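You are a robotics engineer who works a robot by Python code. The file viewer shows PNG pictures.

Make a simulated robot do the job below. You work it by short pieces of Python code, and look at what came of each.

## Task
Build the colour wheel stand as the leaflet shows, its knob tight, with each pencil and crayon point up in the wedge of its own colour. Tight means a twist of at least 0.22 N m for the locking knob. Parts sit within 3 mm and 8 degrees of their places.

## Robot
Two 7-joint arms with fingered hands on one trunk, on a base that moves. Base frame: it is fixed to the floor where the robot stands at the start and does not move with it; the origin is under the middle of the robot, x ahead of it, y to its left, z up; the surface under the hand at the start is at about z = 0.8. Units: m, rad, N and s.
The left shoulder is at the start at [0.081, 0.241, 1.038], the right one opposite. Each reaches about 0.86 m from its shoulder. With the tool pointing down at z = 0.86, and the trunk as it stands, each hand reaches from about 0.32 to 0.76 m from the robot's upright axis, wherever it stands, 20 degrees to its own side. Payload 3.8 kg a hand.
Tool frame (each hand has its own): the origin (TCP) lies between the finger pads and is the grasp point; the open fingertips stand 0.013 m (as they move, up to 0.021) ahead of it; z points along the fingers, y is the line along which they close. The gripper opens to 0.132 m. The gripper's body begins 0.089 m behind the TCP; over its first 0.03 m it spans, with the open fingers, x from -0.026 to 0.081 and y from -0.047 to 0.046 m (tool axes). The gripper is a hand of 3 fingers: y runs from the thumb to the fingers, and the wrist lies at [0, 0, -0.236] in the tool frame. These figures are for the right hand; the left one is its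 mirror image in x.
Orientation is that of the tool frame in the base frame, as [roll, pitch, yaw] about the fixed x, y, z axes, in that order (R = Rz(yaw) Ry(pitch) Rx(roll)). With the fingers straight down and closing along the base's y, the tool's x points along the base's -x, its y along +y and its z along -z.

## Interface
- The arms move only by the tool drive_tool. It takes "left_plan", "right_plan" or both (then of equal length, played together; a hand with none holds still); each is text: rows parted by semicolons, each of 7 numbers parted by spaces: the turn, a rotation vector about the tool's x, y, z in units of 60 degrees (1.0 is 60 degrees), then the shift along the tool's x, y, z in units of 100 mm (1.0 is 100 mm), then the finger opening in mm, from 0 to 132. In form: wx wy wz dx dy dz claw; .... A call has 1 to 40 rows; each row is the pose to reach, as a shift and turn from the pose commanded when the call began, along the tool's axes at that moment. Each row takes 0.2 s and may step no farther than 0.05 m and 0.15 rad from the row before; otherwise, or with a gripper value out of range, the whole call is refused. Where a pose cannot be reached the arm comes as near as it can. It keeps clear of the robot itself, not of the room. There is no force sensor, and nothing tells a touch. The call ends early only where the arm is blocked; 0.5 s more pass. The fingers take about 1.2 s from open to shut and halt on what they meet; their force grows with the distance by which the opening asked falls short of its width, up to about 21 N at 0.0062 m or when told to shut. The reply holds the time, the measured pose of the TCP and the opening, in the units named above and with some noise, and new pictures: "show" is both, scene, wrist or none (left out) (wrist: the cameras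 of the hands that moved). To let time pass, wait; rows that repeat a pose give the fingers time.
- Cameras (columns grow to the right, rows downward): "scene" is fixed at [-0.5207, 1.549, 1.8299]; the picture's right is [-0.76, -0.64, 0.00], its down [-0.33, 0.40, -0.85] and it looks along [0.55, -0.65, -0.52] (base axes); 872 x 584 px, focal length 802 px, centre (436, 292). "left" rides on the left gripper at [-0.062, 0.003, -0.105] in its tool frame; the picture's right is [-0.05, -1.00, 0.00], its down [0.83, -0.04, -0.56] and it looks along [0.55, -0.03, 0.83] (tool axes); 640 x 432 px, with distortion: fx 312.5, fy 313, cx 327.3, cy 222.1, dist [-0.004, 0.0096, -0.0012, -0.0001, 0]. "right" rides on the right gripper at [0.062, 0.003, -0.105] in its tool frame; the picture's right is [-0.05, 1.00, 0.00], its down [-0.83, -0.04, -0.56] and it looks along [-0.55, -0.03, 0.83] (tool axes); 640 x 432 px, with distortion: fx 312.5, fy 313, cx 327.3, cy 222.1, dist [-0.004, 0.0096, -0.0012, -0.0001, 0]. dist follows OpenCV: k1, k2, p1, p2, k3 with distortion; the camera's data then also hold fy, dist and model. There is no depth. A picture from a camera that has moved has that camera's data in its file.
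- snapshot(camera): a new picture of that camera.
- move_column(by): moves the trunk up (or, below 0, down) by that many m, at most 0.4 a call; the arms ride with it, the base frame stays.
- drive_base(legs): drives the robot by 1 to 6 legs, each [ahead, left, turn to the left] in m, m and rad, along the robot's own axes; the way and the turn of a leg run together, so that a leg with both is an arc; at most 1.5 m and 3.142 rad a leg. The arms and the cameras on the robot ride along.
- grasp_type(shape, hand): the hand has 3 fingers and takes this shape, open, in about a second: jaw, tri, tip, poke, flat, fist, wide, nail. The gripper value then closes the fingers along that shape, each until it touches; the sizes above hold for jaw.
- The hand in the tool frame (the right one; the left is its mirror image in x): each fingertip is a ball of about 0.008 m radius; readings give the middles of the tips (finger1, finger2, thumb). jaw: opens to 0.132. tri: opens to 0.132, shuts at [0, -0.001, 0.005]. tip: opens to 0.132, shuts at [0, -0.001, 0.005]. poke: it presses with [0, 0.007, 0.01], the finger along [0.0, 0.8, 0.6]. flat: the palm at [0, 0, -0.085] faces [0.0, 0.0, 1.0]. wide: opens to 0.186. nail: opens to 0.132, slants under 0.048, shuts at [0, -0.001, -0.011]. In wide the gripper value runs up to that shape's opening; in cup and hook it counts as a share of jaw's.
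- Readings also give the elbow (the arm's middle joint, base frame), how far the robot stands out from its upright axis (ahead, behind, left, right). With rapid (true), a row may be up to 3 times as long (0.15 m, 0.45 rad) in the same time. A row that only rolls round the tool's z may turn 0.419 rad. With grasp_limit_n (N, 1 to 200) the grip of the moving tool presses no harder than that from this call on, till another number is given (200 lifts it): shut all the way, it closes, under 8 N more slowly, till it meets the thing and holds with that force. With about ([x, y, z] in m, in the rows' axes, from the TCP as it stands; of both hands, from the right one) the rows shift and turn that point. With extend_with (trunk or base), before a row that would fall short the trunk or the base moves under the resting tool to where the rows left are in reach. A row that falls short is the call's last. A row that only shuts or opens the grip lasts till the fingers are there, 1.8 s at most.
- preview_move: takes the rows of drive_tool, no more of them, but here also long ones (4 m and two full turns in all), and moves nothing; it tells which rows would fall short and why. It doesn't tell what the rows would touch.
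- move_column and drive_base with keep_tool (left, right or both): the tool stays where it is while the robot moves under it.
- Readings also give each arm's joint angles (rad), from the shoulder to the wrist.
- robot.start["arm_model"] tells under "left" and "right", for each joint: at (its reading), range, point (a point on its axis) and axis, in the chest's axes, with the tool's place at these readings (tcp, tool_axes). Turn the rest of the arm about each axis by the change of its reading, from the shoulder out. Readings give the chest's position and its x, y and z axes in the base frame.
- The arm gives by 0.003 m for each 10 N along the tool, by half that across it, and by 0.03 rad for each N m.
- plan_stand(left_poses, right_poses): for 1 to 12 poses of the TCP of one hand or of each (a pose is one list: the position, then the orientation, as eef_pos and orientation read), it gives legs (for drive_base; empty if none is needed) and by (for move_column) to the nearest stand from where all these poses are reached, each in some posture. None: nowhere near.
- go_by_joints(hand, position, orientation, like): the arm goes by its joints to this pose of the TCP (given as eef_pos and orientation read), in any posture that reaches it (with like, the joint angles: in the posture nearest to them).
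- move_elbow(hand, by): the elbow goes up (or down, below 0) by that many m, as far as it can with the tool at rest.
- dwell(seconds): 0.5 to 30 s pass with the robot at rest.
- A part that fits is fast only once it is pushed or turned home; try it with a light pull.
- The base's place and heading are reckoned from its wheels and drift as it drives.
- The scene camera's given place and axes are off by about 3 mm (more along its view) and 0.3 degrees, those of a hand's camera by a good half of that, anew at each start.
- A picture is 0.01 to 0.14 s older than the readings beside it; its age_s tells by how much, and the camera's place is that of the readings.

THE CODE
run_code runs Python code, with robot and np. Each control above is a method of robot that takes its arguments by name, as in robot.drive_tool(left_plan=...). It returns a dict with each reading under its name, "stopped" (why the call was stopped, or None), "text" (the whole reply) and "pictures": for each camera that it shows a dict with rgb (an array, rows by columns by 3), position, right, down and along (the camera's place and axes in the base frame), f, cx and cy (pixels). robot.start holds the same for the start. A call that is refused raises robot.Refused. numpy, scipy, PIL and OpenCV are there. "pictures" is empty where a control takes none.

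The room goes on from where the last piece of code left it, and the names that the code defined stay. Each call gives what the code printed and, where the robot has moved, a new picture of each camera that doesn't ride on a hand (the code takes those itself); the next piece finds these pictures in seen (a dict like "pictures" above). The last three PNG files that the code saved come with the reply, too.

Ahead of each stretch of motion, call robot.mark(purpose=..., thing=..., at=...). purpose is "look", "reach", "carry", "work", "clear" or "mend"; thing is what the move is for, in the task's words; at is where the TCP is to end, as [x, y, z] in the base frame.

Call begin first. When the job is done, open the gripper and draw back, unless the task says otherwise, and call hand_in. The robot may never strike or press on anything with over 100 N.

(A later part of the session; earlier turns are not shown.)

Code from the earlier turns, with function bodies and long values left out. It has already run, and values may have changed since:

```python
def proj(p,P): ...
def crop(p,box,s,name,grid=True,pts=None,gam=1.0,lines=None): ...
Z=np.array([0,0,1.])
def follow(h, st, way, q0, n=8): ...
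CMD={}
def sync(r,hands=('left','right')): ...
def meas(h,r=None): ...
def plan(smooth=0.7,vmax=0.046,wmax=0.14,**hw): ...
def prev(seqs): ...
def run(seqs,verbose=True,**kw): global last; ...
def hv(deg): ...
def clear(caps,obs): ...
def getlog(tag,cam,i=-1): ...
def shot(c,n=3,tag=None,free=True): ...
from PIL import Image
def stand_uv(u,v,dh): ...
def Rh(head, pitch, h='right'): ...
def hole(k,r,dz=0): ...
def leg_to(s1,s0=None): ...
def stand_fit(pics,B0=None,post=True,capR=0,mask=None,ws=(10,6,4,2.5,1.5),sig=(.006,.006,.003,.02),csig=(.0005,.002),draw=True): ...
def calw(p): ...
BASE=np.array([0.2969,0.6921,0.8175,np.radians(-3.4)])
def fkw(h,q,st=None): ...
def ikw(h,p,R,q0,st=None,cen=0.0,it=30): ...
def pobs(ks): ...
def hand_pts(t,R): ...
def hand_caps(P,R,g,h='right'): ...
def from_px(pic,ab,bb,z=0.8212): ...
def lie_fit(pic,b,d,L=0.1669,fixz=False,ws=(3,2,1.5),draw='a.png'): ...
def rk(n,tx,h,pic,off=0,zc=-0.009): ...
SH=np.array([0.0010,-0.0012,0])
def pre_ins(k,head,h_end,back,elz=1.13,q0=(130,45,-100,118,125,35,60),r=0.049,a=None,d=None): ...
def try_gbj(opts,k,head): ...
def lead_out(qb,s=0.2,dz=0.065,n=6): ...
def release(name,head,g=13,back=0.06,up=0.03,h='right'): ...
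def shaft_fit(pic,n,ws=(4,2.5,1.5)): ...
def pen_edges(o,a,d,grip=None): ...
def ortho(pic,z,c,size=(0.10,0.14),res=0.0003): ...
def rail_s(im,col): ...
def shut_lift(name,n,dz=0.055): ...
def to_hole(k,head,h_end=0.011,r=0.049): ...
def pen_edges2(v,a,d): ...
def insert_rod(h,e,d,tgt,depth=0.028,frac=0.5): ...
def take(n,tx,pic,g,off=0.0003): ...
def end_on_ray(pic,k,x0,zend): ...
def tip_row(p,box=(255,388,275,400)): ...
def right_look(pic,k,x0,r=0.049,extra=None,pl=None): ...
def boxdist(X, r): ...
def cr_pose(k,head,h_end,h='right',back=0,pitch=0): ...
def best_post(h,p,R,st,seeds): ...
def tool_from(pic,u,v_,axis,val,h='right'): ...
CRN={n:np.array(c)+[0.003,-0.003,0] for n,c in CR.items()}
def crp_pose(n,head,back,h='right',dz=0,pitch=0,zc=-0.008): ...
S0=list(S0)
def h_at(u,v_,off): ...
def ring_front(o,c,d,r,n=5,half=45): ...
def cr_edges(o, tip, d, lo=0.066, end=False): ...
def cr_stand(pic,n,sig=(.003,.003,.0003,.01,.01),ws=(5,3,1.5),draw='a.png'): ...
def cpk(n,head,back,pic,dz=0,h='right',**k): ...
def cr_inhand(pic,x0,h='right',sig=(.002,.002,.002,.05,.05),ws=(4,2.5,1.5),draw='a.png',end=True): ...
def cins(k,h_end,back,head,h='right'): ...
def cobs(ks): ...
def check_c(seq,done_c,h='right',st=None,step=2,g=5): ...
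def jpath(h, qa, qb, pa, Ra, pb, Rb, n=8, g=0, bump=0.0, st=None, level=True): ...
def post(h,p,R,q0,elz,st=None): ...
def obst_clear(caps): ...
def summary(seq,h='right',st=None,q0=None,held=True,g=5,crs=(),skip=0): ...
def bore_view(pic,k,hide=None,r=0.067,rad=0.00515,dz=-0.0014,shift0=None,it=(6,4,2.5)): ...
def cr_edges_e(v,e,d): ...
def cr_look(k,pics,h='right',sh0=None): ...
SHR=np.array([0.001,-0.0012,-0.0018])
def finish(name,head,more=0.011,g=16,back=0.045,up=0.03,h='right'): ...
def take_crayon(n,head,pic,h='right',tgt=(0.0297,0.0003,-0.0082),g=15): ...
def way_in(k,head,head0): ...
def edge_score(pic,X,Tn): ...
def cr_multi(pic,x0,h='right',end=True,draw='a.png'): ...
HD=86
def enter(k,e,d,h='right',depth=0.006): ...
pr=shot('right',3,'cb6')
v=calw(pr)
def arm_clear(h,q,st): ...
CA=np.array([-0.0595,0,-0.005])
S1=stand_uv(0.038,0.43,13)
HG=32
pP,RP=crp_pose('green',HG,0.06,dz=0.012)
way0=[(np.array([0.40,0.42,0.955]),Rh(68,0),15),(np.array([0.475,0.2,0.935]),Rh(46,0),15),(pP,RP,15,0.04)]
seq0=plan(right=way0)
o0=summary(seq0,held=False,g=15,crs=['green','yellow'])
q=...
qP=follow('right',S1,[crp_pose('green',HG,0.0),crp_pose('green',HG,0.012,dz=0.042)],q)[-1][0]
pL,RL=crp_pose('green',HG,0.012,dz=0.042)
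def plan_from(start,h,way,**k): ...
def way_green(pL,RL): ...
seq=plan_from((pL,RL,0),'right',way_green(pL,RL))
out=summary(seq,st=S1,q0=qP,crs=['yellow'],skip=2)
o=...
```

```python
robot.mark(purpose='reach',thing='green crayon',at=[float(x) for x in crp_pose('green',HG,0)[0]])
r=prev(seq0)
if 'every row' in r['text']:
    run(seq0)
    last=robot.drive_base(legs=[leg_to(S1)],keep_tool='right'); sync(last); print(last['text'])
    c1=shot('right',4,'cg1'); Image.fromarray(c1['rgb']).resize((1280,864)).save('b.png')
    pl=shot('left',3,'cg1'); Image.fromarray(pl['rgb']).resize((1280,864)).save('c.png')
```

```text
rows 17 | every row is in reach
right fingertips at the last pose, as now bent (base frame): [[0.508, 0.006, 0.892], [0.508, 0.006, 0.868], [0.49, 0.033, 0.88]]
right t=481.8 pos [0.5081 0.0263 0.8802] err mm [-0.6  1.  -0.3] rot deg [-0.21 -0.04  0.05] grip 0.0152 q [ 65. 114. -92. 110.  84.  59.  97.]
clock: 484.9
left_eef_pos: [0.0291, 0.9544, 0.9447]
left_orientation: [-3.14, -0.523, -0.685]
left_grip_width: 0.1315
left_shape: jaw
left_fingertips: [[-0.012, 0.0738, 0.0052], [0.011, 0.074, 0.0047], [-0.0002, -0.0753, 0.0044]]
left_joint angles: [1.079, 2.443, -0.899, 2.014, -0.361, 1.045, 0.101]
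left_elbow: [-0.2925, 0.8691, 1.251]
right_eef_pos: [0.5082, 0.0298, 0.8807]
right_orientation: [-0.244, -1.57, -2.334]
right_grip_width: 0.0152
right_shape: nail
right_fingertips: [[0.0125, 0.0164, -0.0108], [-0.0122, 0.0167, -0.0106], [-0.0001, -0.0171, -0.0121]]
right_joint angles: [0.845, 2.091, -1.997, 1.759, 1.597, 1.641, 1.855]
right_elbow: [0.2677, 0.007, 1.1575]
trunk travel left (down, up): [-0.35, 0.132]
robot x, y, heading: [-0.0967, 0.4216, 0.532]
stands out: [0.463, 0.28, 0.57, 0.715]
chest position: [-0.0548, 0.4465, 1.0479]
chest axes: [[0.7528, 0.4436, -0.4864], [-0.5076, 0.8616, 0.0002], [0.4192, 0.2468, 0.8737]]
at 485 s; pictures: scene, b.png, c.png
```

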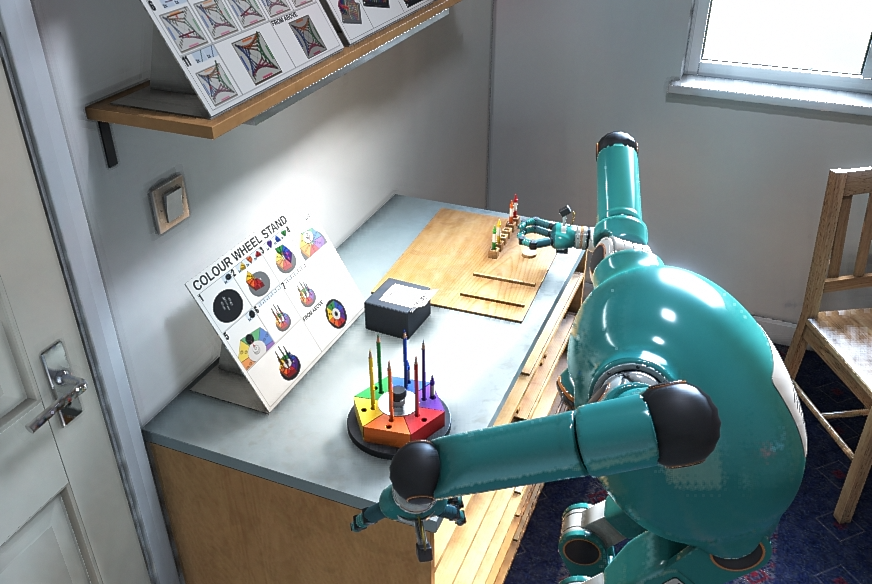

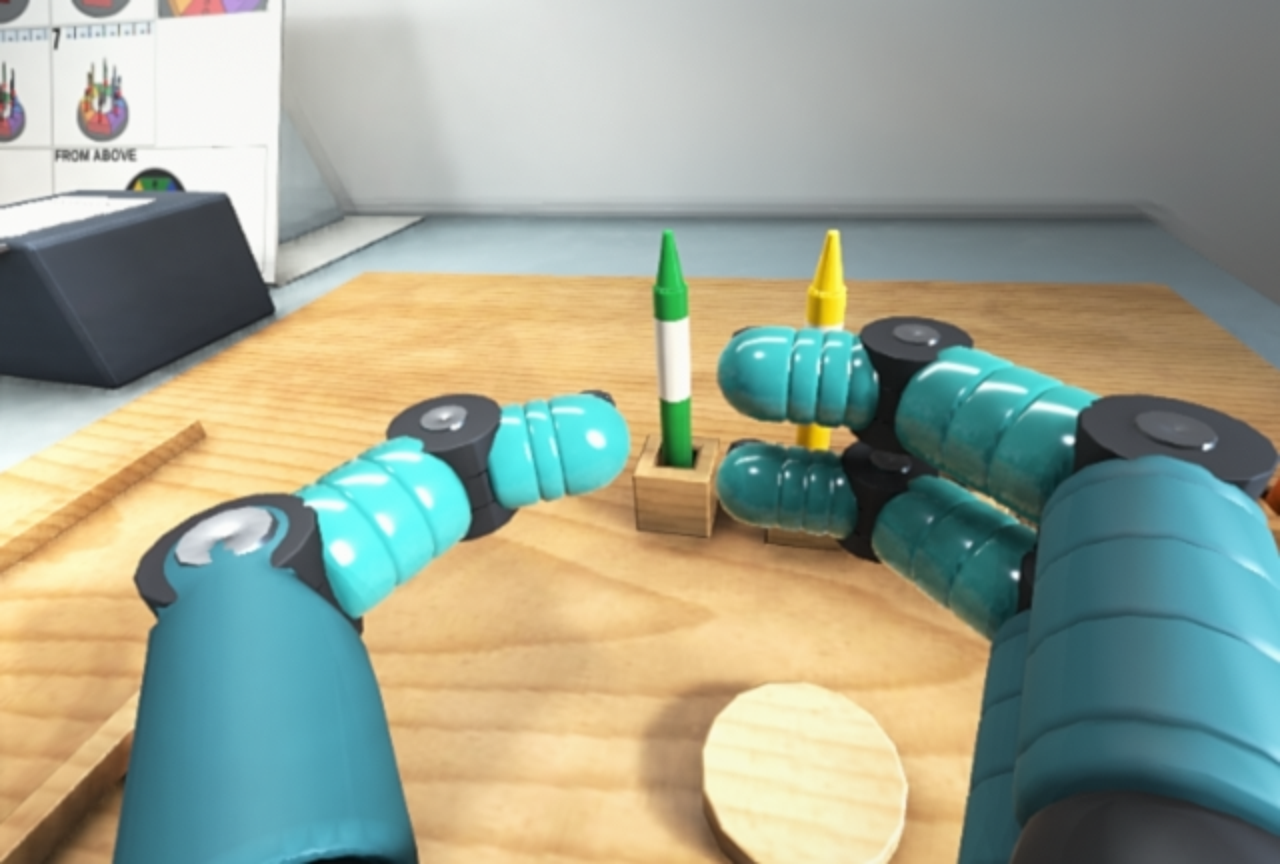

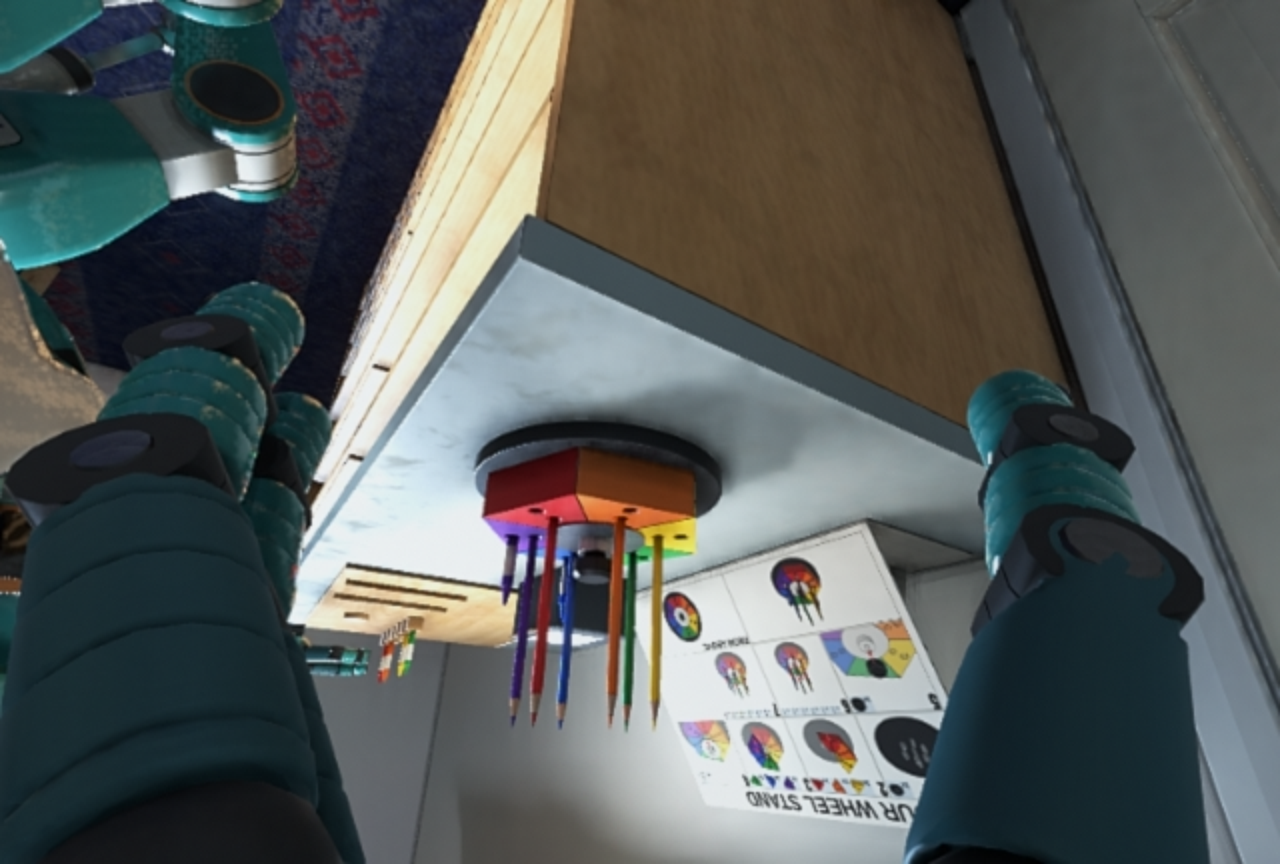

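```python
S1=list(last['robot x, y, heading'])
old=CRN['green'].copy(); cr_stand(c1,'green',sig=(.004,.004,.001,.005,.005),ws=(8,5,3,1.5)); print((CRN['green']-old)*1e3)
BASE_old=BASE.copy()
r_=stand_fit([pl],BASE,post=False,capR=0.039); print(r_[0] if isinstance(r_,tuple) else r_, BASE)
```

```text
green shift [ 5.87  7.37 -1.27] lean [0.06 0.13] 65 0.41
[ 5.8736  7.372  -1.2671]
stand [0.2951 0.6932 0.8114] yaw -3.08 383 0.59 0.25 cam [[-0.     -0.      0.     -0.0052 -0.0005 -0.0018]]
[ 0.2951  0.6932  0.8114 -0.0538] [ 0.2969  0.6921  0.8175 -0.0593]
at 485 s; pictures: a.png
```

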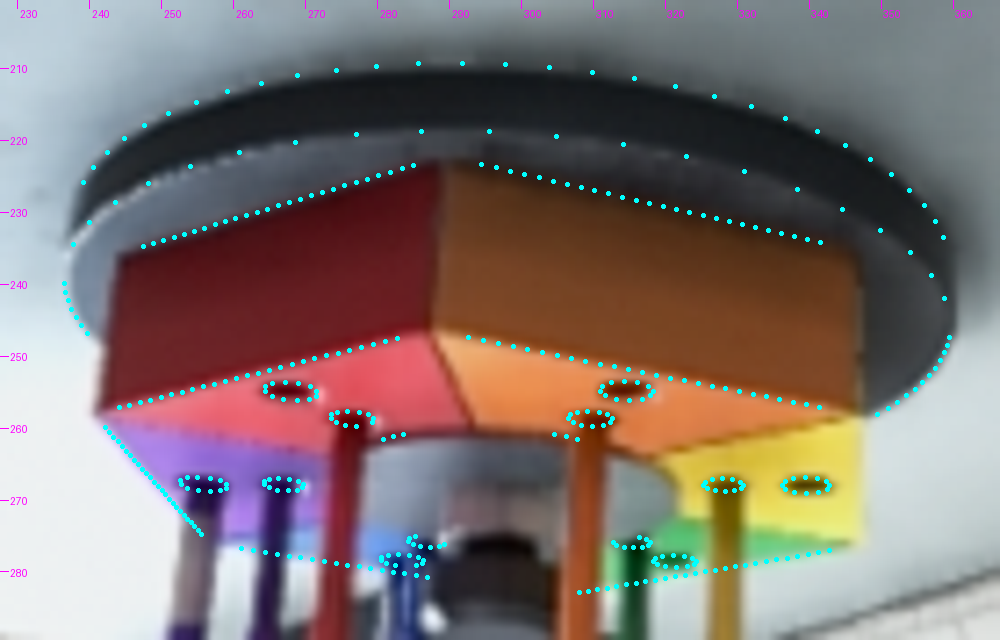

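```python
dC=CRN['green']-old; dC[2]=0
for n in ('yellow','orange','red'): CRN[n]=CRN[n]+dC
BASE=np.array([0.2951,0.6932,0.8175,np.radians(-2.9)])
HG=15; ZG=0.8665
run(plan(right=[(*crp_pose('green',HG,0.03,dz=0.001),15,0.025)],smooth=0.4,wmax=0.1))
c1=shot('right',4,'cg2'); cr_stand(c1,'green',sig=(.003,.003,.002,.005,.005),ws=(6,4,1.5))
```

```text
right t=486.4 pos [0.5361 0.0529 0.8664] err mm [-1.4 -1.7 -1.1] rot deg [-0.15 -0.06 -0.02] grip 0.0152 q [  53.  121. -109.  116.  111.   84.   90.]
green shift [-1.85 -1.46  1.09] lean [ 0.16 -0.02] 65 0.47
at 486 s; pictures: scene, a.png
```

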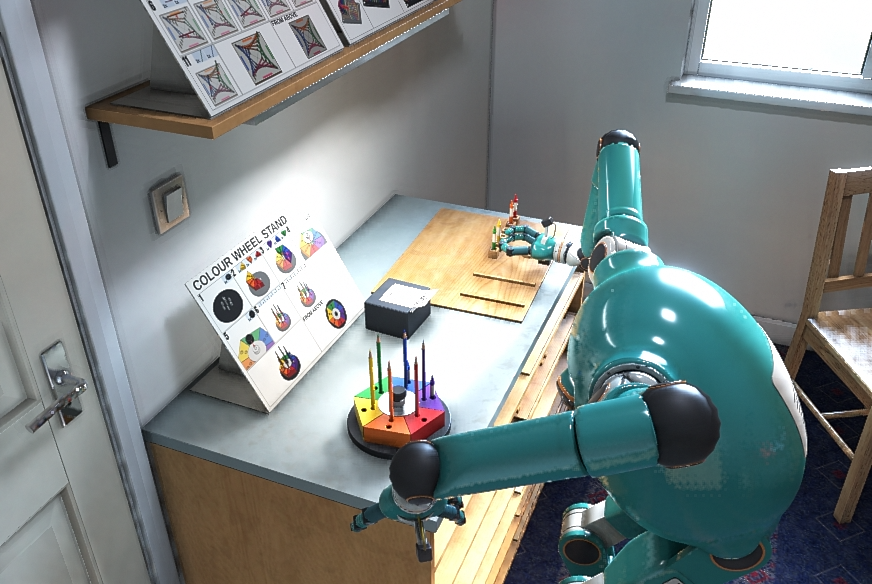

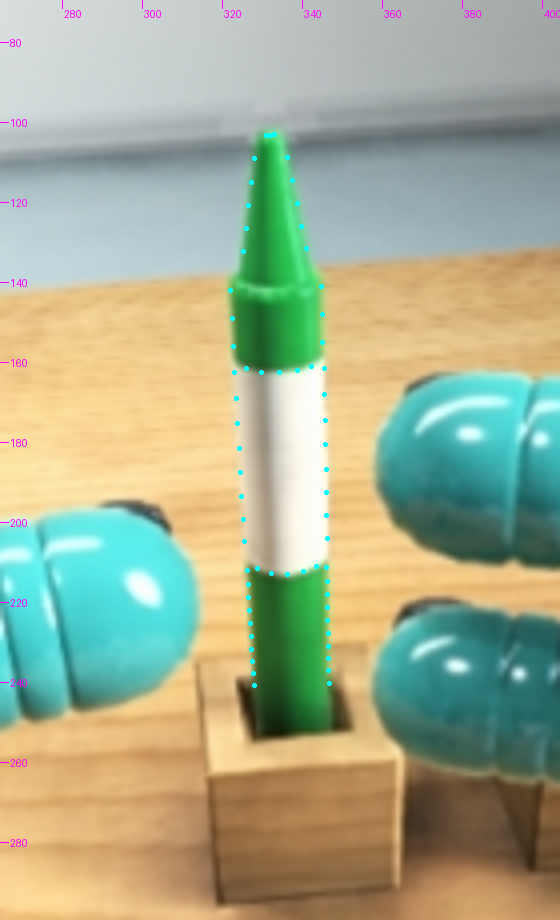

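```python
import inspect
from PIL import Image
Image.fromarray(c1['rgb']).save('a.png')
Image.fromarray(seen['scene']['rgb']).save('b.png') if 'scene' in seen else None
P,R=meas('right',c1['st']); print(R.T@(CRN['green']-P), SH, SHR)
```

```text
[0.0308 0.001  0.0208] [ 0.001  -0.0012  0.    ] [ 0.001  -0.0012 -0.0018]
at 486 s; pictures: a.png, b.png
```

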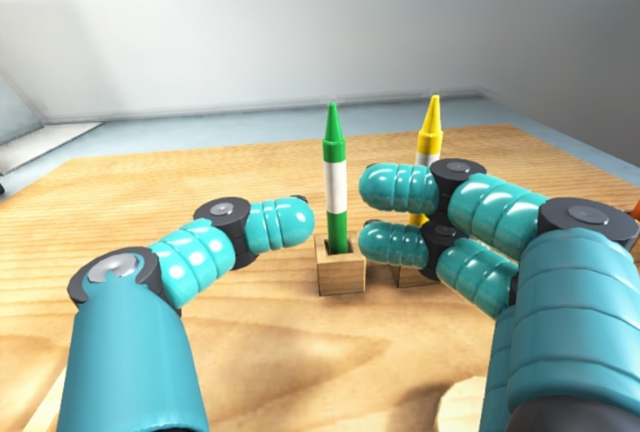

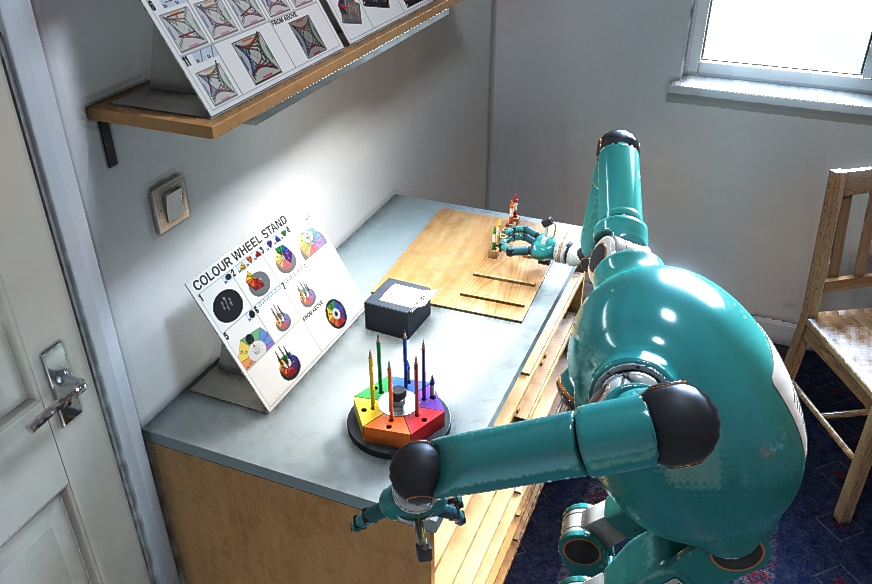

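```python
P,R=meas('right',c1['st']); now=R.T@(CRN['green']-P); p0,R0_,_=CMD['right']; pG=p0+R@(now-np.array([0.031,0.0003,-0.007]))
for g in (15,8): print(g, clear(hand_caps(pG,R0_,g,'right'),[(CRN['yellow']-Z*0.09,CRN['yellow'],0.005)]))
print(R.T@(CRN['yellow']-pG), pG, np.array(last['right_fingertips']))
```

```text
15 (np.float64(0.003465203641040947), 1, 0)
8 (np.float64(0.0044114965816999295), 1, 0)
[ 0.0306  0.0386 -0.0014] [0.5645 0.0611 0.8673] [[ 0.0125  0.0164 -0.0108]
 [-0.0122  0.0167 -0.0106]
 [-0.0001 -0.0171 -0.0121]]
at 486 s; pictures: none, as the robot has not moved
```

```python
robot.mark(purpose='reach',thing='green crayon',at=[float(x) for x in pG])
ca,cd,cx=take_crayon('green',15,c1,tgt=(0.031,0.0003,-0.007))
pc=getlog('cgreen','right'); ca,cd,cx=cr_multi(pc,cx)
Image.fromarray(pc['rgb']).save('b.png')
```

```text
now in hand [30.8  1.  20.8]
right t=490.1 pos [0.5523 0.058  0.909 ] err mm [-0.6 -0.  -0.3] rot deg [-0.09 -0.04 -0.14] grip 0.0055 q [  54.  129. -104.  119.  111.   77.   92.]
[[ 0.0127  0.0108 -0.0114]
 [-0.0124  0.0101 -0.0114]
 [ 0.0002 -0.012  -0.0122]]
crayon in hand: tip 30.1 y -0.29 z -8.42 yaw 0.81 pitch 0.13 end [-59.9  -1.1  -8.3] 58 0.31
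crayon in hand: tip 30.1 y -0.29 z -8.44 yaw 0.81 pitch 0.14 end [-59.8  -1.1  -8.3] 58 0.31
at 490 s; pictures: scene, a.png, b.png
```

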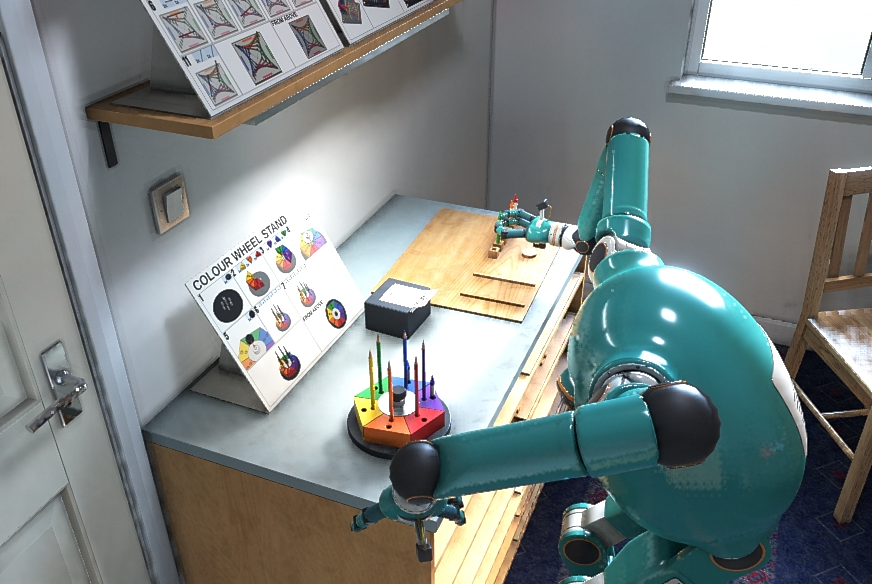

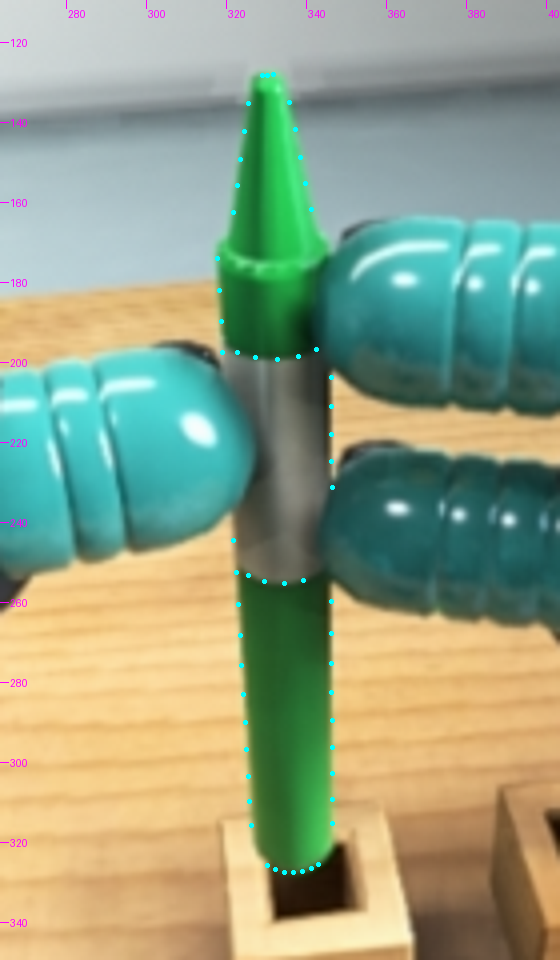

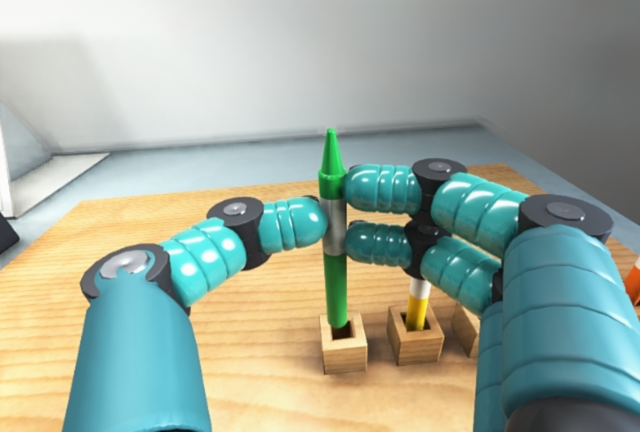

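```python
pL,RL,_=CMD['right']
def way_green(pL,RL):
    return [(pL-hv(HG)*0.02+Z*0.04,RL,0,0.035),(np.array([0.53,0.28,0.99]),Rh(62,0),0),(np.array([0.47,0.52,1.0]),Rh(105,0),0),(*cins(0,0.06,0.045,148),0),(*cins(0,0.035,0.018,154),0,0.025),(*cins(0,0.016,0.008,154),0,0.02)]
seq=plan(right=way_green(pL,RL))
out=summary(seq,st=S1,crs=('yellow','orange','red'),skip=1)
for i in range(0,len(out),2):
    o=out[i]; print(i,seq['right'][i][0].round(3),np.degrees(o[0]).round(0),'elbow',o[3].round(3),'armclear %.3f'%arm_clear('right',o[0],S1))
o=out[-1]; print(seq['right'][-1][0].round(3),np.degrees(o[0]).round(0),'elbow',o[3].round(3),'armclear %.3f'%arm_clear('right',o[0],S1))
prev(seq)
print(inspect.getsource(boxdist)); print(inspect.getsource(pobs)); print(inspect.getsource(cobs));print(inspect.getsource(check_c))
```

```text
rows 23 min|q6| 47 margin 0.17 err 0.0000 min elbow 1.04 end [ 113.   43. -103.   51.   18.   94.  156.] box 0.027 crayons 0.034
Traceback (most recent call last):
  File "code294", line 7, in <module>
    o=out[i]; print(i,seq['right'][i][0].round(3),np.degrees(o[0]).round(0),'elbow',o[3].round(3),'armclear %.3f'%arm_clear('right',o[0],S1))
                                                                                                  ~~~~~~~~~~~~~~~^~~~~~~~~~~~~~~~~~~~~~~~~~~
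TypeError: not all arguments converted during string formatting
at 490 s; pictures: none, as the robot has not moved
```

```python
for i in list(range(0,len(out),2)):
    o=out[i]; print(i,seq['right'][i][0].round(3),np.degrees(o[0]).round(0),'elbow',o[3].round(3),'armclear',np.round(arm_clear('right',o[0],S1),3))
prev(seq)
```

```text
0 [0.55  0.057 0.916] [  50.  129. -101.  119.  112.   77.   93.] elbow [0.237 0.015 1.203] armclear [0.289 9.   ]
2 [0.534 0.078 0.951] [ 44. 136. -96. 123. 107.  78.  97.] elbow [0.225 0.033 1.235] armclear [0.285 9.   ]
4 [0.532 0.151 0.967] [ 45. 137. -90. 122.  94.  74. 102.] elbow [0.222 0.037 1.241] armclear [0.241 9.   ]
6 [0.531 0.228 0.981] [ 48. 136. -81. 120.  82.  68. 108.] elbow [0.226 0.034 1.235] armclear [0.191 9.   ]
8 [0.522 0.308 0.991] [ 47. 131. -68. 116.  70.  63. 117.] elbow [0.245 0.033 1.219] armclear [0.137 9.   ]
10 [0.501 0.396 0.995] [ 43. 122. -49. 113.  56.  56. 128.] elbow [0.278 0.03  1.182] armclear [0.085 0.221]
12 [0.479 0.483 0.998] [ 63. 103. -49. 106.  26.  47. 153.] elbow [0.327 0.037 1.095] armclear [0.069 0.194]
14 [0.454 0.552 0.994] [107.  89. -94.  96.  23.  58. 154.] elbow [0.383 0.113 1.1  ] armclear [0.065 0.16 ]
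16 [0.426 0.607 0.985] [ 117.   73. -105.   81.   24.   72.  154.] elbow [0.415 0.204 1.1  ] armclear [0.06 0.11]
18 [0.398 0.659 0.973] [ 118.   55. -108.   62.   24.   88.  156.] elbow [0.421 0.304 1.082] armclear [0.053 0.067]
20 [0.371 0.684 0.946] [ 114.   44. -105.   51.   19.   95.  157.] elbow [0.412 0.355 1.049] armclear [0.048 0.048]
22 [0.363 0.689 0.93 ] [ 113.   43. -103.   51.   18.   94.  156.] elbow [0.41  0.36  1.038] armclear [0.04  0.044]
rows 23 | every row is in reach
right fingertips at the last pose, as now bent (base frame): [[0.377, 0.692, 0.943], [0.377, 0.693, 0.919], [0.368, 0.672, 0.93]]
at 490 s; pictures: scene
```

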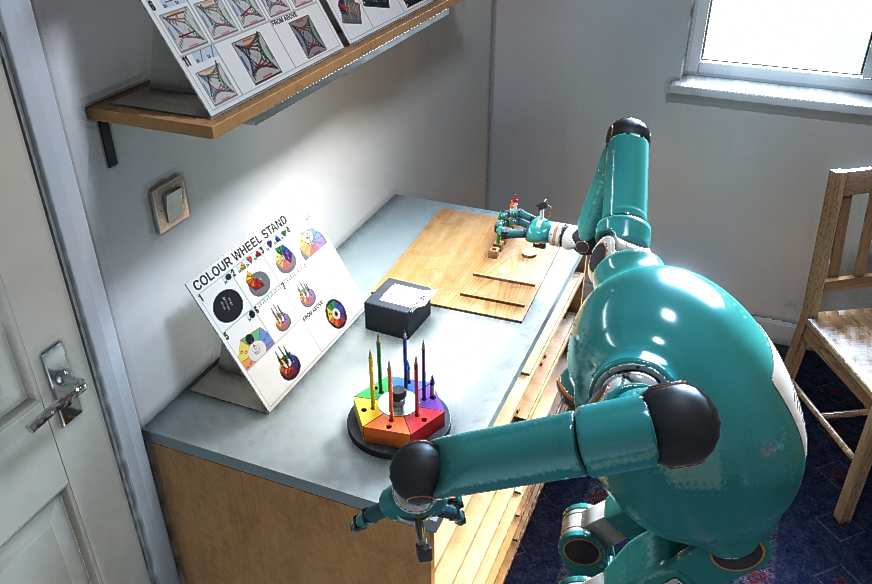

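```python
check_c(seq,[4,5],st=S1,step=1)
print([ (k,hole(k,0.049).round(3)) for k in range(6)])
```

```text
[0.55  0.057 0.916] end [0.541 0.056 0.856] [  50.  129. -101.  119.  112.   77.   93.] el [0.24 0.02 1.2 ] m 0.31 hand 545 box 0.289 leaf 9.000
[0.541 0.059 0.935] end [0.533 0.058 0.875] [ 47. 133. -99. 121. 110.  78.  95.] el [0.23 0.02 1.22] m 0.24 hand 542 box 0.292 leaf 9.000
[0.534 0.078 0.951] end [0.526 0.077 0.892] [ 44. 136. -96. 123. 107.  78.  97.] el [0.23 0.03 1.23] m 0.19 hand 527 box 0.285 leaf 9.000
[0.533 0.113 0.96 ] end [0.525 0.11  0.9  ] [ 44. 137. -93. 123. 101.  77.  99.] el [0.22 0.04 1.24] m 0.17 hand 501 box 0.265 leaf 9.000
[0.532 0.151 0.967] end [0.525 0.147 0.907] [ 45. 137. -90. 122.  94.  74. 102.] el [0.22 0.04 1.24] m 0.17 hand 473 box 0.241 leaf 9.000
[0.531 0.189 0.974] end [0.525 0.185 0.914] [ 47. 137. -86. 121.  88.  71. 105.] el [0.22 0.04 1.24] m 0.17 hand 446 box 0.216 leaf 9.000
[0.531 0.228 0.981] end [0.525 0.222 0.921] [ 48. 136. -81. 120.  82.  68. 108.] el [0.23 0.03 1.24] m 0.18 hand 421 box 0.191 leaf 9.000
[0.529 0.267 0.987] end [0.524 0.26  0.927] [ 48. 134. -75. 118.  76.  66. 113.] el [0.23 0.03 1.23] m 0.21 hand 393 box 0.165 leaf 9.000
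[0.522 0.308 0.991] end [0.518 0.301 0.931] [ 47. 131. -68. 116.  70.  63. 117.] el [0.25 0.03 1.22] m 0.25 hand 359 box 0.137 leaf 9.000
[0.512 0.352 0.993] end [0.509 0.344 0.933] [ 45. 128. -60. 115.  64.  60. 121.] el [0.26 0.03 1.2 ] m 0.30 hand 322 box 0.109 leaf 9.000
[0.501 0.396 0.995] end [0.499 0.388 0.935] [ 43. 122. -49. 113.  56.  56. 128.] el [0.28 0.03 1.18] m 0.38 hand 285 box 0.085 leaf 0.221
[0.49  0.44  0.997] end [0.489 0.431 0.937] [ 38. 114. -34. 109.  43.  50. 139.] el [0.3  0.03 1.14] m 0.50 hand 249 box 0.071 leaf 0.207
[0.479 0.483 0.998] end [0.479 0.475 0.938] [ 63. 103. -49. 106.  26.  47. 153.] el [0.33 0.04 1.1 ] m 0.34 hand 214 box 0.069 leaf 0.194
[0.467 0.522 0.998] end [0.468 0.513 0.938] [ 94.  97. -80. 102.  23.  52. 154.] el [0.36 0.07 1.1 ] m 0.31 hand 183 box 0.069 leaf 0.181
[0.454 0.552 0.994] end [0.456 0.544 0.934] [107.  89. -94.  96.  23.  58. 154.] el [0.38 0.11 1.1 ] m 0.31 hand 156 box 0.065 leaf 0.160
[0.44 0.58 0.99] end [0.443 0.572 0.93 ] [ 114.   81. -101.   89.   24.   65.  154.] el [0.4  0.16 1.1 ] m 0.32 hand 131 box 0.061 leaf 0.134
[0.426 0.607 0.985] end [0.431 0.601 0.925] [ 117.   73. -105.   81.   24.   72.  154.] el [0.42 0.2  1.1 ] m 0.32 hand 108 box 0.060 leaf 0.110
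[0.412 0.635 0.98 ] end [0.418 0.629 0.92 ] [ 118.   64. -108.   72.   24.   80.  155.] el [0.42 0.25 1.09] m 0.30 hand 85 box 0.055 leaf 0.087
[0.398 0.659 0.973] end [0.404 0.654 0.913] [ 118.   55. -108.   62.   24.   88.  156.] el [0.42 0.3  1.08] m 0.28 hand 60 box 0.053 leaf 0.067
[0.384 0.676 0.961] end [0.391 0.671 0.901] [ 116.   48. -107.   55.   22.   93.  157.] el [0.42 0.34 1.06] m 0.27 hand 40 box 0.052 leaf 0.054
[0.371 0.684 0.946] end [0.379 0.68  0.886] [ 114.   44. -105.   51.   19.   95.  157.] el [0.41 0.35 1.05] m 0.27 hand 26 box 0.048 leaf 0.048
[0.365 0.688 0.934] end [0.372 0.684 0.874] [ 113.   43. -103.   51.   18.   94.  156.] el [0.41 0.36 1.04] m 0.27 hand 18 box 0.042 leaf 0.045
[0.363 0.689 0.93 ] end [0.37  0.685 0.87 ] [ 113.   43. -103.   51.   18.   94.  156.] el [0.41 0.36 1.04] m 0.28 hand 16 box 0.040 leaf 0.044
[(0, array([0.344, 0.691, 0.854])), (1, array([0.322, 0.734, 0.854])), (2, array([0.273, 0.737, 0.854])), (3, array([0.246, 0.696, 0.854])), (4, array([0.268, 0.652, 0.854])), (5, array([0.317, 0.65 , 0.854]))]
at 490 s; pictures: none, as the robot has not moved
```

```python
robot.mark(purpose='carry',thing='green crayon',at=[float(x) for x in seq['right'][-1][0]])
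run({'right':seq['right'][:19]},grasp_limit_n=5)
print(last['right_elbow'] if 'right_elbow' in last else [k for k in last.keys()])
pw=shot('right',3,'gway'); Image.fromarray(pw['rgb']).save('b.png')
print(arm_clear('right',np.array(last['right_joint angles']),S1))
ca,cd,cx=cr_multi(pw,cx)
```

```text
right t=494.4 pos [0.398  0.6597 0.9764] err mm [0.2 0.5 3.2] rot deg [ 0.18 -0.01 -0.07] grip 0.0056 q [100.  56. -70.  65.  -3.  83. 172.]
[0.4253, 0.2776, 1.0137]
(np.float64(0.05325590605456231), np.float64(0.07286083256843376))
crayon in hand: tip 30.2 y -0.34 z -8.53 yaw 1.90 pitch -1.63 end [-59.8  -2.3 -10.2] 58 0.37
at 494 s; pictures: scene, b.png, a.png
```

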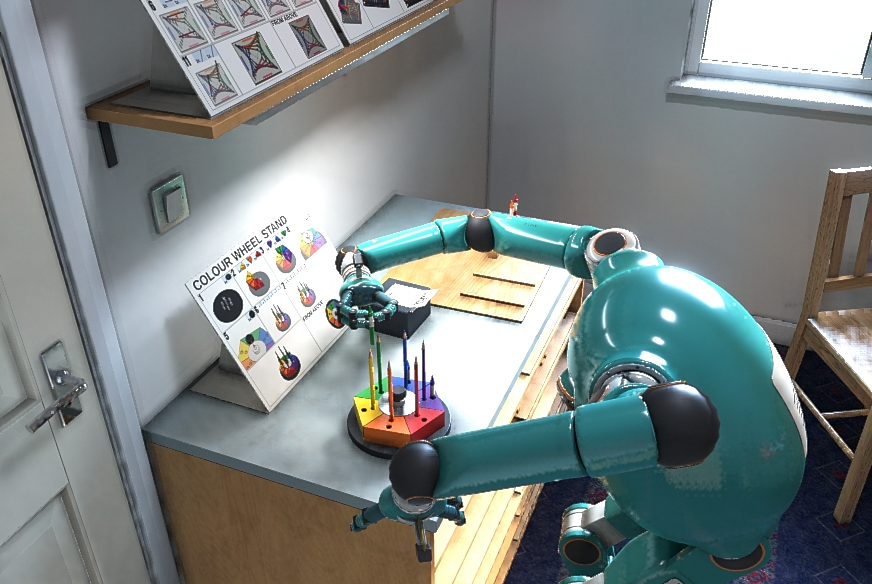

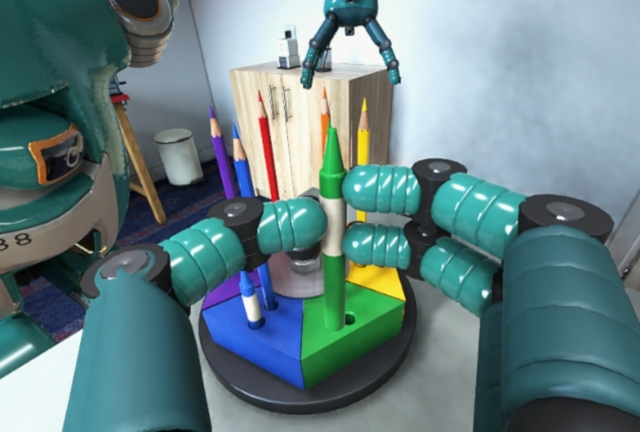

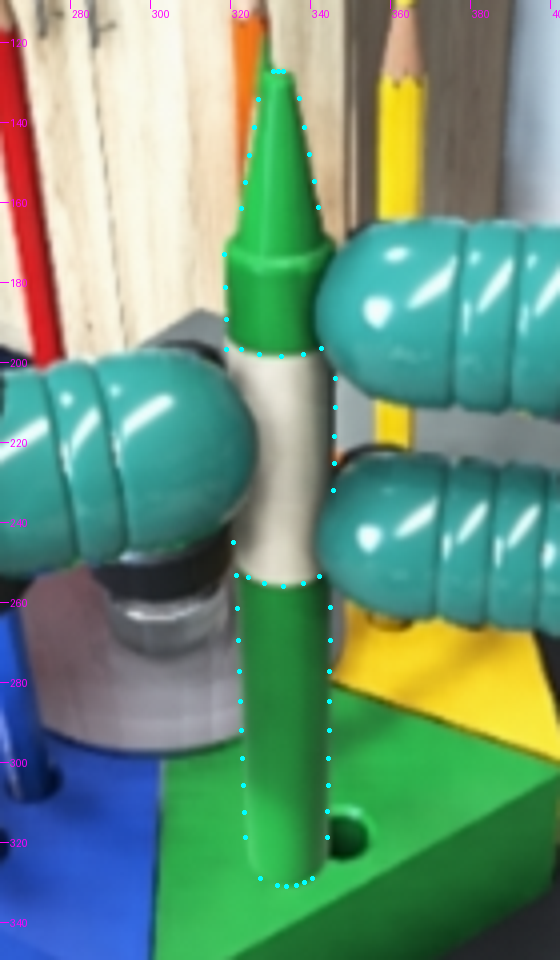

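```python
r=stand_fit([pw],BASE,post=False,capR=0.039); print(r if not isinstance(r,tuple) else r[0], BASE)
print([ (j['range']) for j in (robot.start['arm_model']['right']['joints'] if 'joints' in robot.start['arm_model']['right'] else [])])
```

```text
stand [0.2968 0.6963 0.8126] yaw -3.28 190 0.63 0.15 cam [[ 0.      0.      0.     -0.0038  0.0005 -0.0004]]
[ 0.2968  0.6963  0.8126 -0.0572] [ 0.2951  0.6932  0.8175 -0.0506]
[]
at 494 s; pictures: a.png
```

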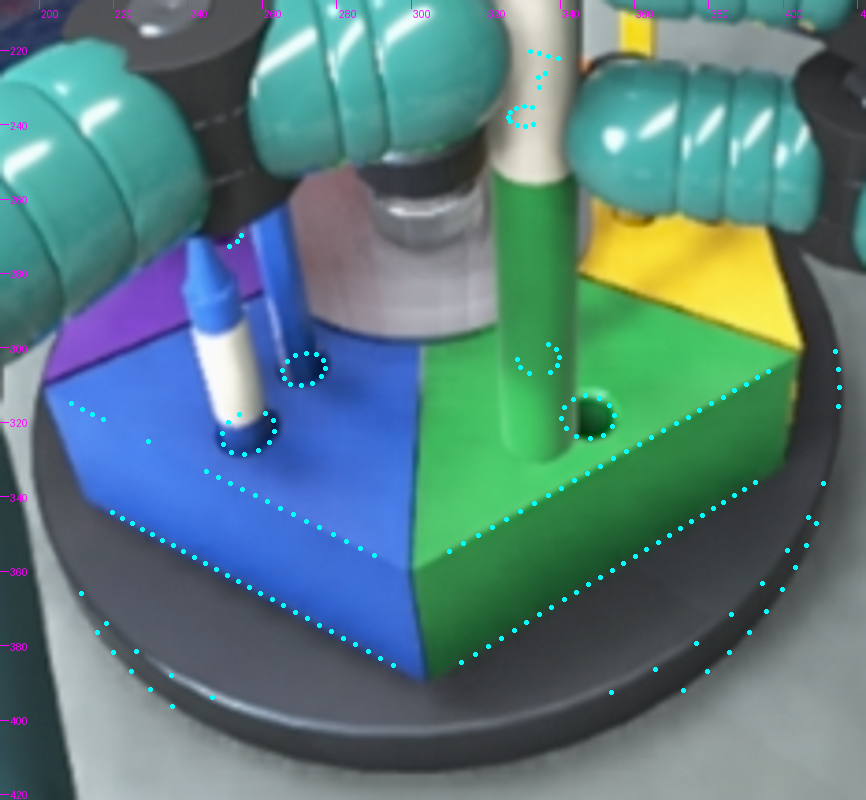

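```python
print(meas('right',pw['st'])[0], CMD['right'][0])
pw=shot('right',3,'gway2'); print(meas('right',pw['st'])[0], pw['position'])
r=stand_fit([pw],BASE,post=False,capR=0.039)
r2=stand_fit([pw],BASE,post=False,capR=0.039,sig=(.006,.006,.0002,.02))
am=robot.start['arm_model']['right']; print(am if not isinstance(am,dict) else {k:(v if not isinstance(v,list) else '...') for k,v in am.items()})
```

```text
[0.3978 0.6596 0.9749] [0.3978 0.6592 0.9732]
[0.3977 0.6596 0.9745] [0.485  0.6015 1.0362]
stand [0.2965 0.6963 0.8122] yaw -3.30 192 0.64 0.14 cam [[ 0.      0.      0.     -0.0048  0.0004 -0.0004]]
stand [0.2938 0.6985 0.8175] yaw -3.30 192 0.64 0.14 cam [[ 0.      0.0064  0.     -0.0048  0.0004 -0.0004]]
{'at': '...', 'range': '...', 'point': '...', 'axis': '...', 'slides': '...', 'tcp': '...', 'tool_axes': '...'}
at 494 s; pictures: a.png
```

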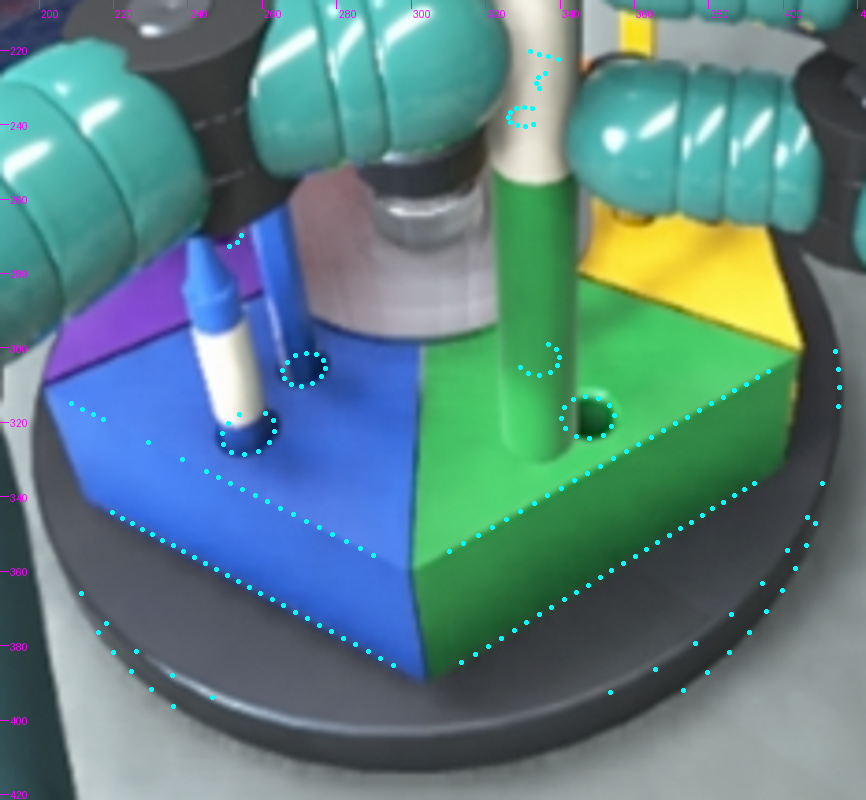

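```python
print(np.degrees(am['range']).round(0))
BASE0=np.array(BASE).copy(); BASE=np.array([0.2965,0.6963,0.8130,np.radians(-3.3)]); SH0=SH.copy(); SH=np.zeros(3)
robot.mark(purpose='carry',thing='green crayon',at=[float(x) for x in cins(0,0.012,0.003,154)[0]])
last=robot.move_elbow(hand='right',by=0.06); print(last['text'])
print(np.degrees(last['right_joint angles']).round(0), CMD['right'][0])
```

```text
[[ -66.  170.]
 [ -23.  147.]
 [-147.  147.]
 [   2.  144.]
 [-164.  164.]
 [-115.  115.]
 [-172.  172.]]
clock: 495.7
left_eef_pos: [0.0292, 0.9545, 0.9442]
left_orientation: [3.141, -0.523, -0.685]
left_grip_width: 0.1315
left_shape: jaw
left_fingertips: [[-0.012, 0.0738, 0.0052], [0.011, 0.074, 0.0047], [-0.0002, -0.0753, 0.0044]]
left_joint angles: [1.072, 2.435, -0.901, 2.016, -0.367, 1.038, 0.101]
left_elbow: [-0.2932, 0.8662, 1.2507]
right_eef_pos: [0.3992, 0.6589, 0.9734]
right_orientation: [1.561, -1.558, -2.173]
right_grip_width: 0.0056
right_shape: nail
right_fingertips: [[0.0127, 0.0108, -0.0114], [-0.0124, 0.0101, -0.0114], [0.0002, -0.012, -0.0122]]
right_joint angles: [1.99, 0.979, -1.745, 1.115, 0.312, 1.494, 2.772]
right_elbow: [0.4262, 0.2953, 1.072]
trunk travel left (down, up): [-0.35, 0.132]
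robot x, y, heading: [-0.0967, 0.4216, 0.532]
stands out: [0.702, 0.28, 0.571, 0.453]
chest position: [-0.0563, 0.4456, 1.0512]
chest axes: [[0.7545, 0.4444, -0.4829], [-0.5075, 0.8617, 0.0001], [0.4161, 0.245, 0.8757]]
[ 114.   56. -100.   64.   18.   86.  159.] [0.3978 0.6592 0.9732]
at 496 s; pictures: scene
```

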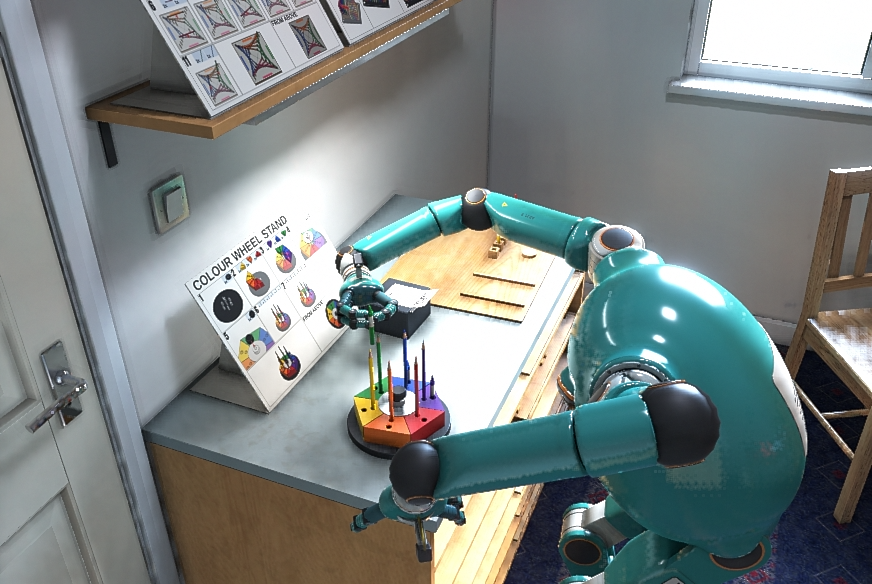

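```python
pw=shot('right',3,'gway3'); ca,cd,cx=cr_multi(pw,cx)
r=stand_fit([pw],BASE,post=False,capR=0.039,draw=False)
seq=plan(right=[(*cins(0,0.04,0.02,153),0,0.025),(*cins(0,0.013,0.003,154),0,0.018)])
check_c(seq,[4,5],st=S1,step=1); prev(seq)
```

```text
crayon in hand: tip 30.3 y -0.37 z -8.65 yaw 1.94 pitch -1.53 end [-59.6  -2.4 -10.2] 58 0.49
stand [0.2942 0.6982 0.8119] yaw -3.21 189 0.57 0.13 cam [[ 0.      0.      0.     -0.0118 -0.0007  0.0023]]
[0.395 0.663 0.97 ] end [0.402 0.656 0.911] [ 116.   54. -103.   61.   20.   88.  157.] el [0.42 0.31 1.07] m 0.24 hand 57 box 0.051 leaf 0.064
[0.386 0.673 0.962] end [0.394 0.667 0.902] [ 115.   50. -104.   57.   20.   91.  157.] el [0.42 0.33 1.06] m 0.26 hand 44 box 0.046 leaf 0.056
[0.375 0.684 0.949] end [0.383 0.68  0.889] [ 113.   45. -103.   52.   20.   94.  156.] el [0.41 0.35 1.05] m 0.27 hand 29 box 0.043 leaf 0.047
[0.366 0.691 0.935] end [0.374 0.687 0.876] [ 112.   42. -102.   50.   18.   95.  156.] el [0.41 0.36 1.03] m 0.28 hand 18 box 0.038 leaf 0.042
[0.36  0.694 0.926] end [0.368 0.69  0.866] [ 111.   41. -101.   49.   18.   95.  155.] el [0.41 0.37 1.03] m 0.29 hand 11 box 0.034 leaf 0.039
[0.358 0.695 0.922] end [0.366 0.691 0.862] [ 111.   41. -102.   49.   18.   95.  155.] el [0.41 0.37 1.03] m 0.30 hand 9 box 0.033 leaf 0.039
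rows 6 | every row is in reach
right fingertips at the last pose, as now bent (base frame): [[0.373, 0.698, 0.935], [0.372, 0.699, 0.911], [0.364, 0.678, 0.922]]
at 496 s; pictures: scene, a.png
```

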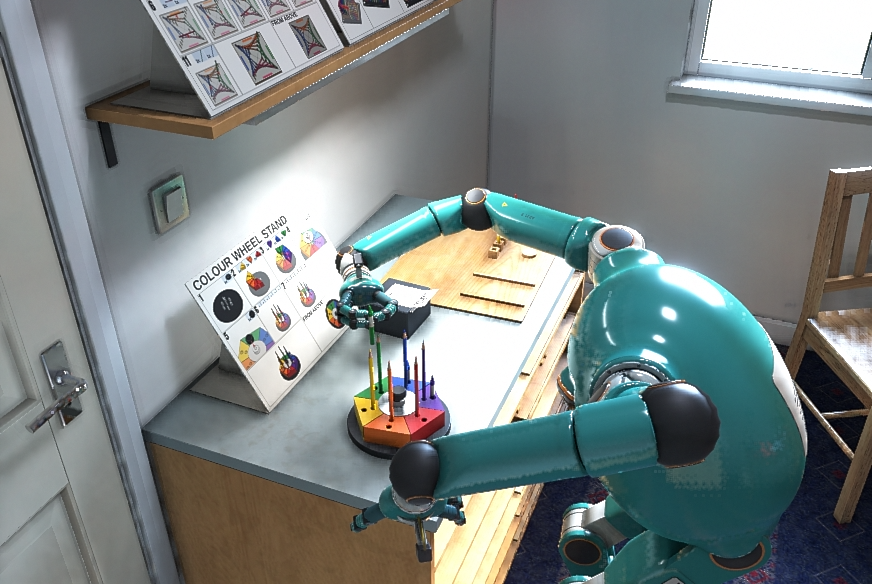

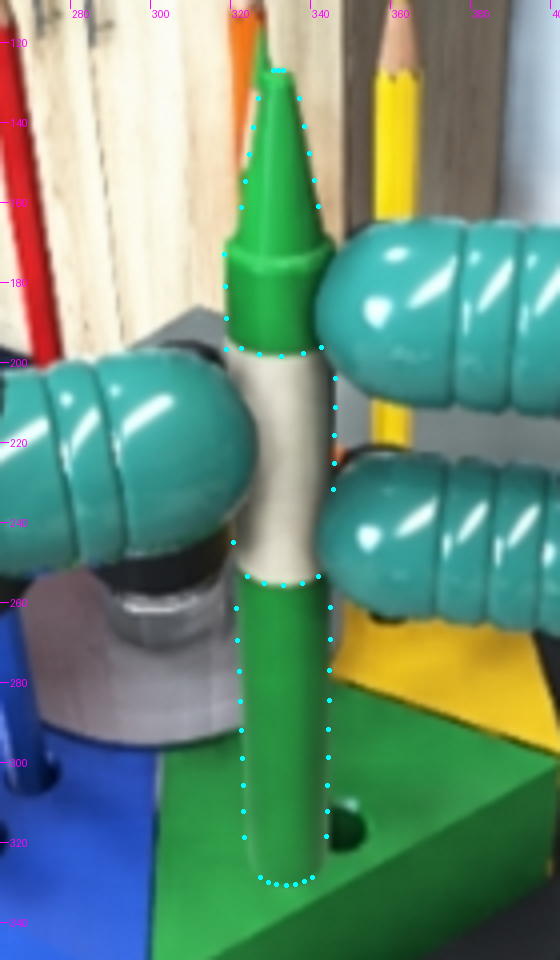

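```python
run(seq,grasp_limit_n=5); print(last['right_elbow'],arm_clear('right',np.array(last['right_joint angles']),S1))
pr=shot('right',4,'ghover'); ca,cd,cx=cr_multi(pr,cx,draw='b.png')
r=stand_fit([pr],BASE,post=False,capR=0.039)
Image.fromarray(pr['rgb']).save('c.png')
```

```text
right t=497.2 pos [0.3575 0.6938 0.9247] err mm [-1.  -1.4  2.3] rot deg [0.03 0.06 0.02] grip 0.0056 q [109.  42. -99.  52.  16.  93. 155.]
[0.4125, 0.3618, 1.0268] (np.float64(0.02718975501965675), np.float64(0.04154894024140942))
crayon in hand: tip 30.0 y -0.38 z -8.26 yaw 1.84 pitch -1.93 end [-59.9  -2.3 -10.3] 59 0.43
stand [0.2971 0.6959 0.8132] yaw -4.87 103 0.72 0.16 cam [[-0.     -0.     -0.      0.0021  0.0002 -0.0255]]
at 497 s; pictures: scene, b.png, a.png, c.png
```

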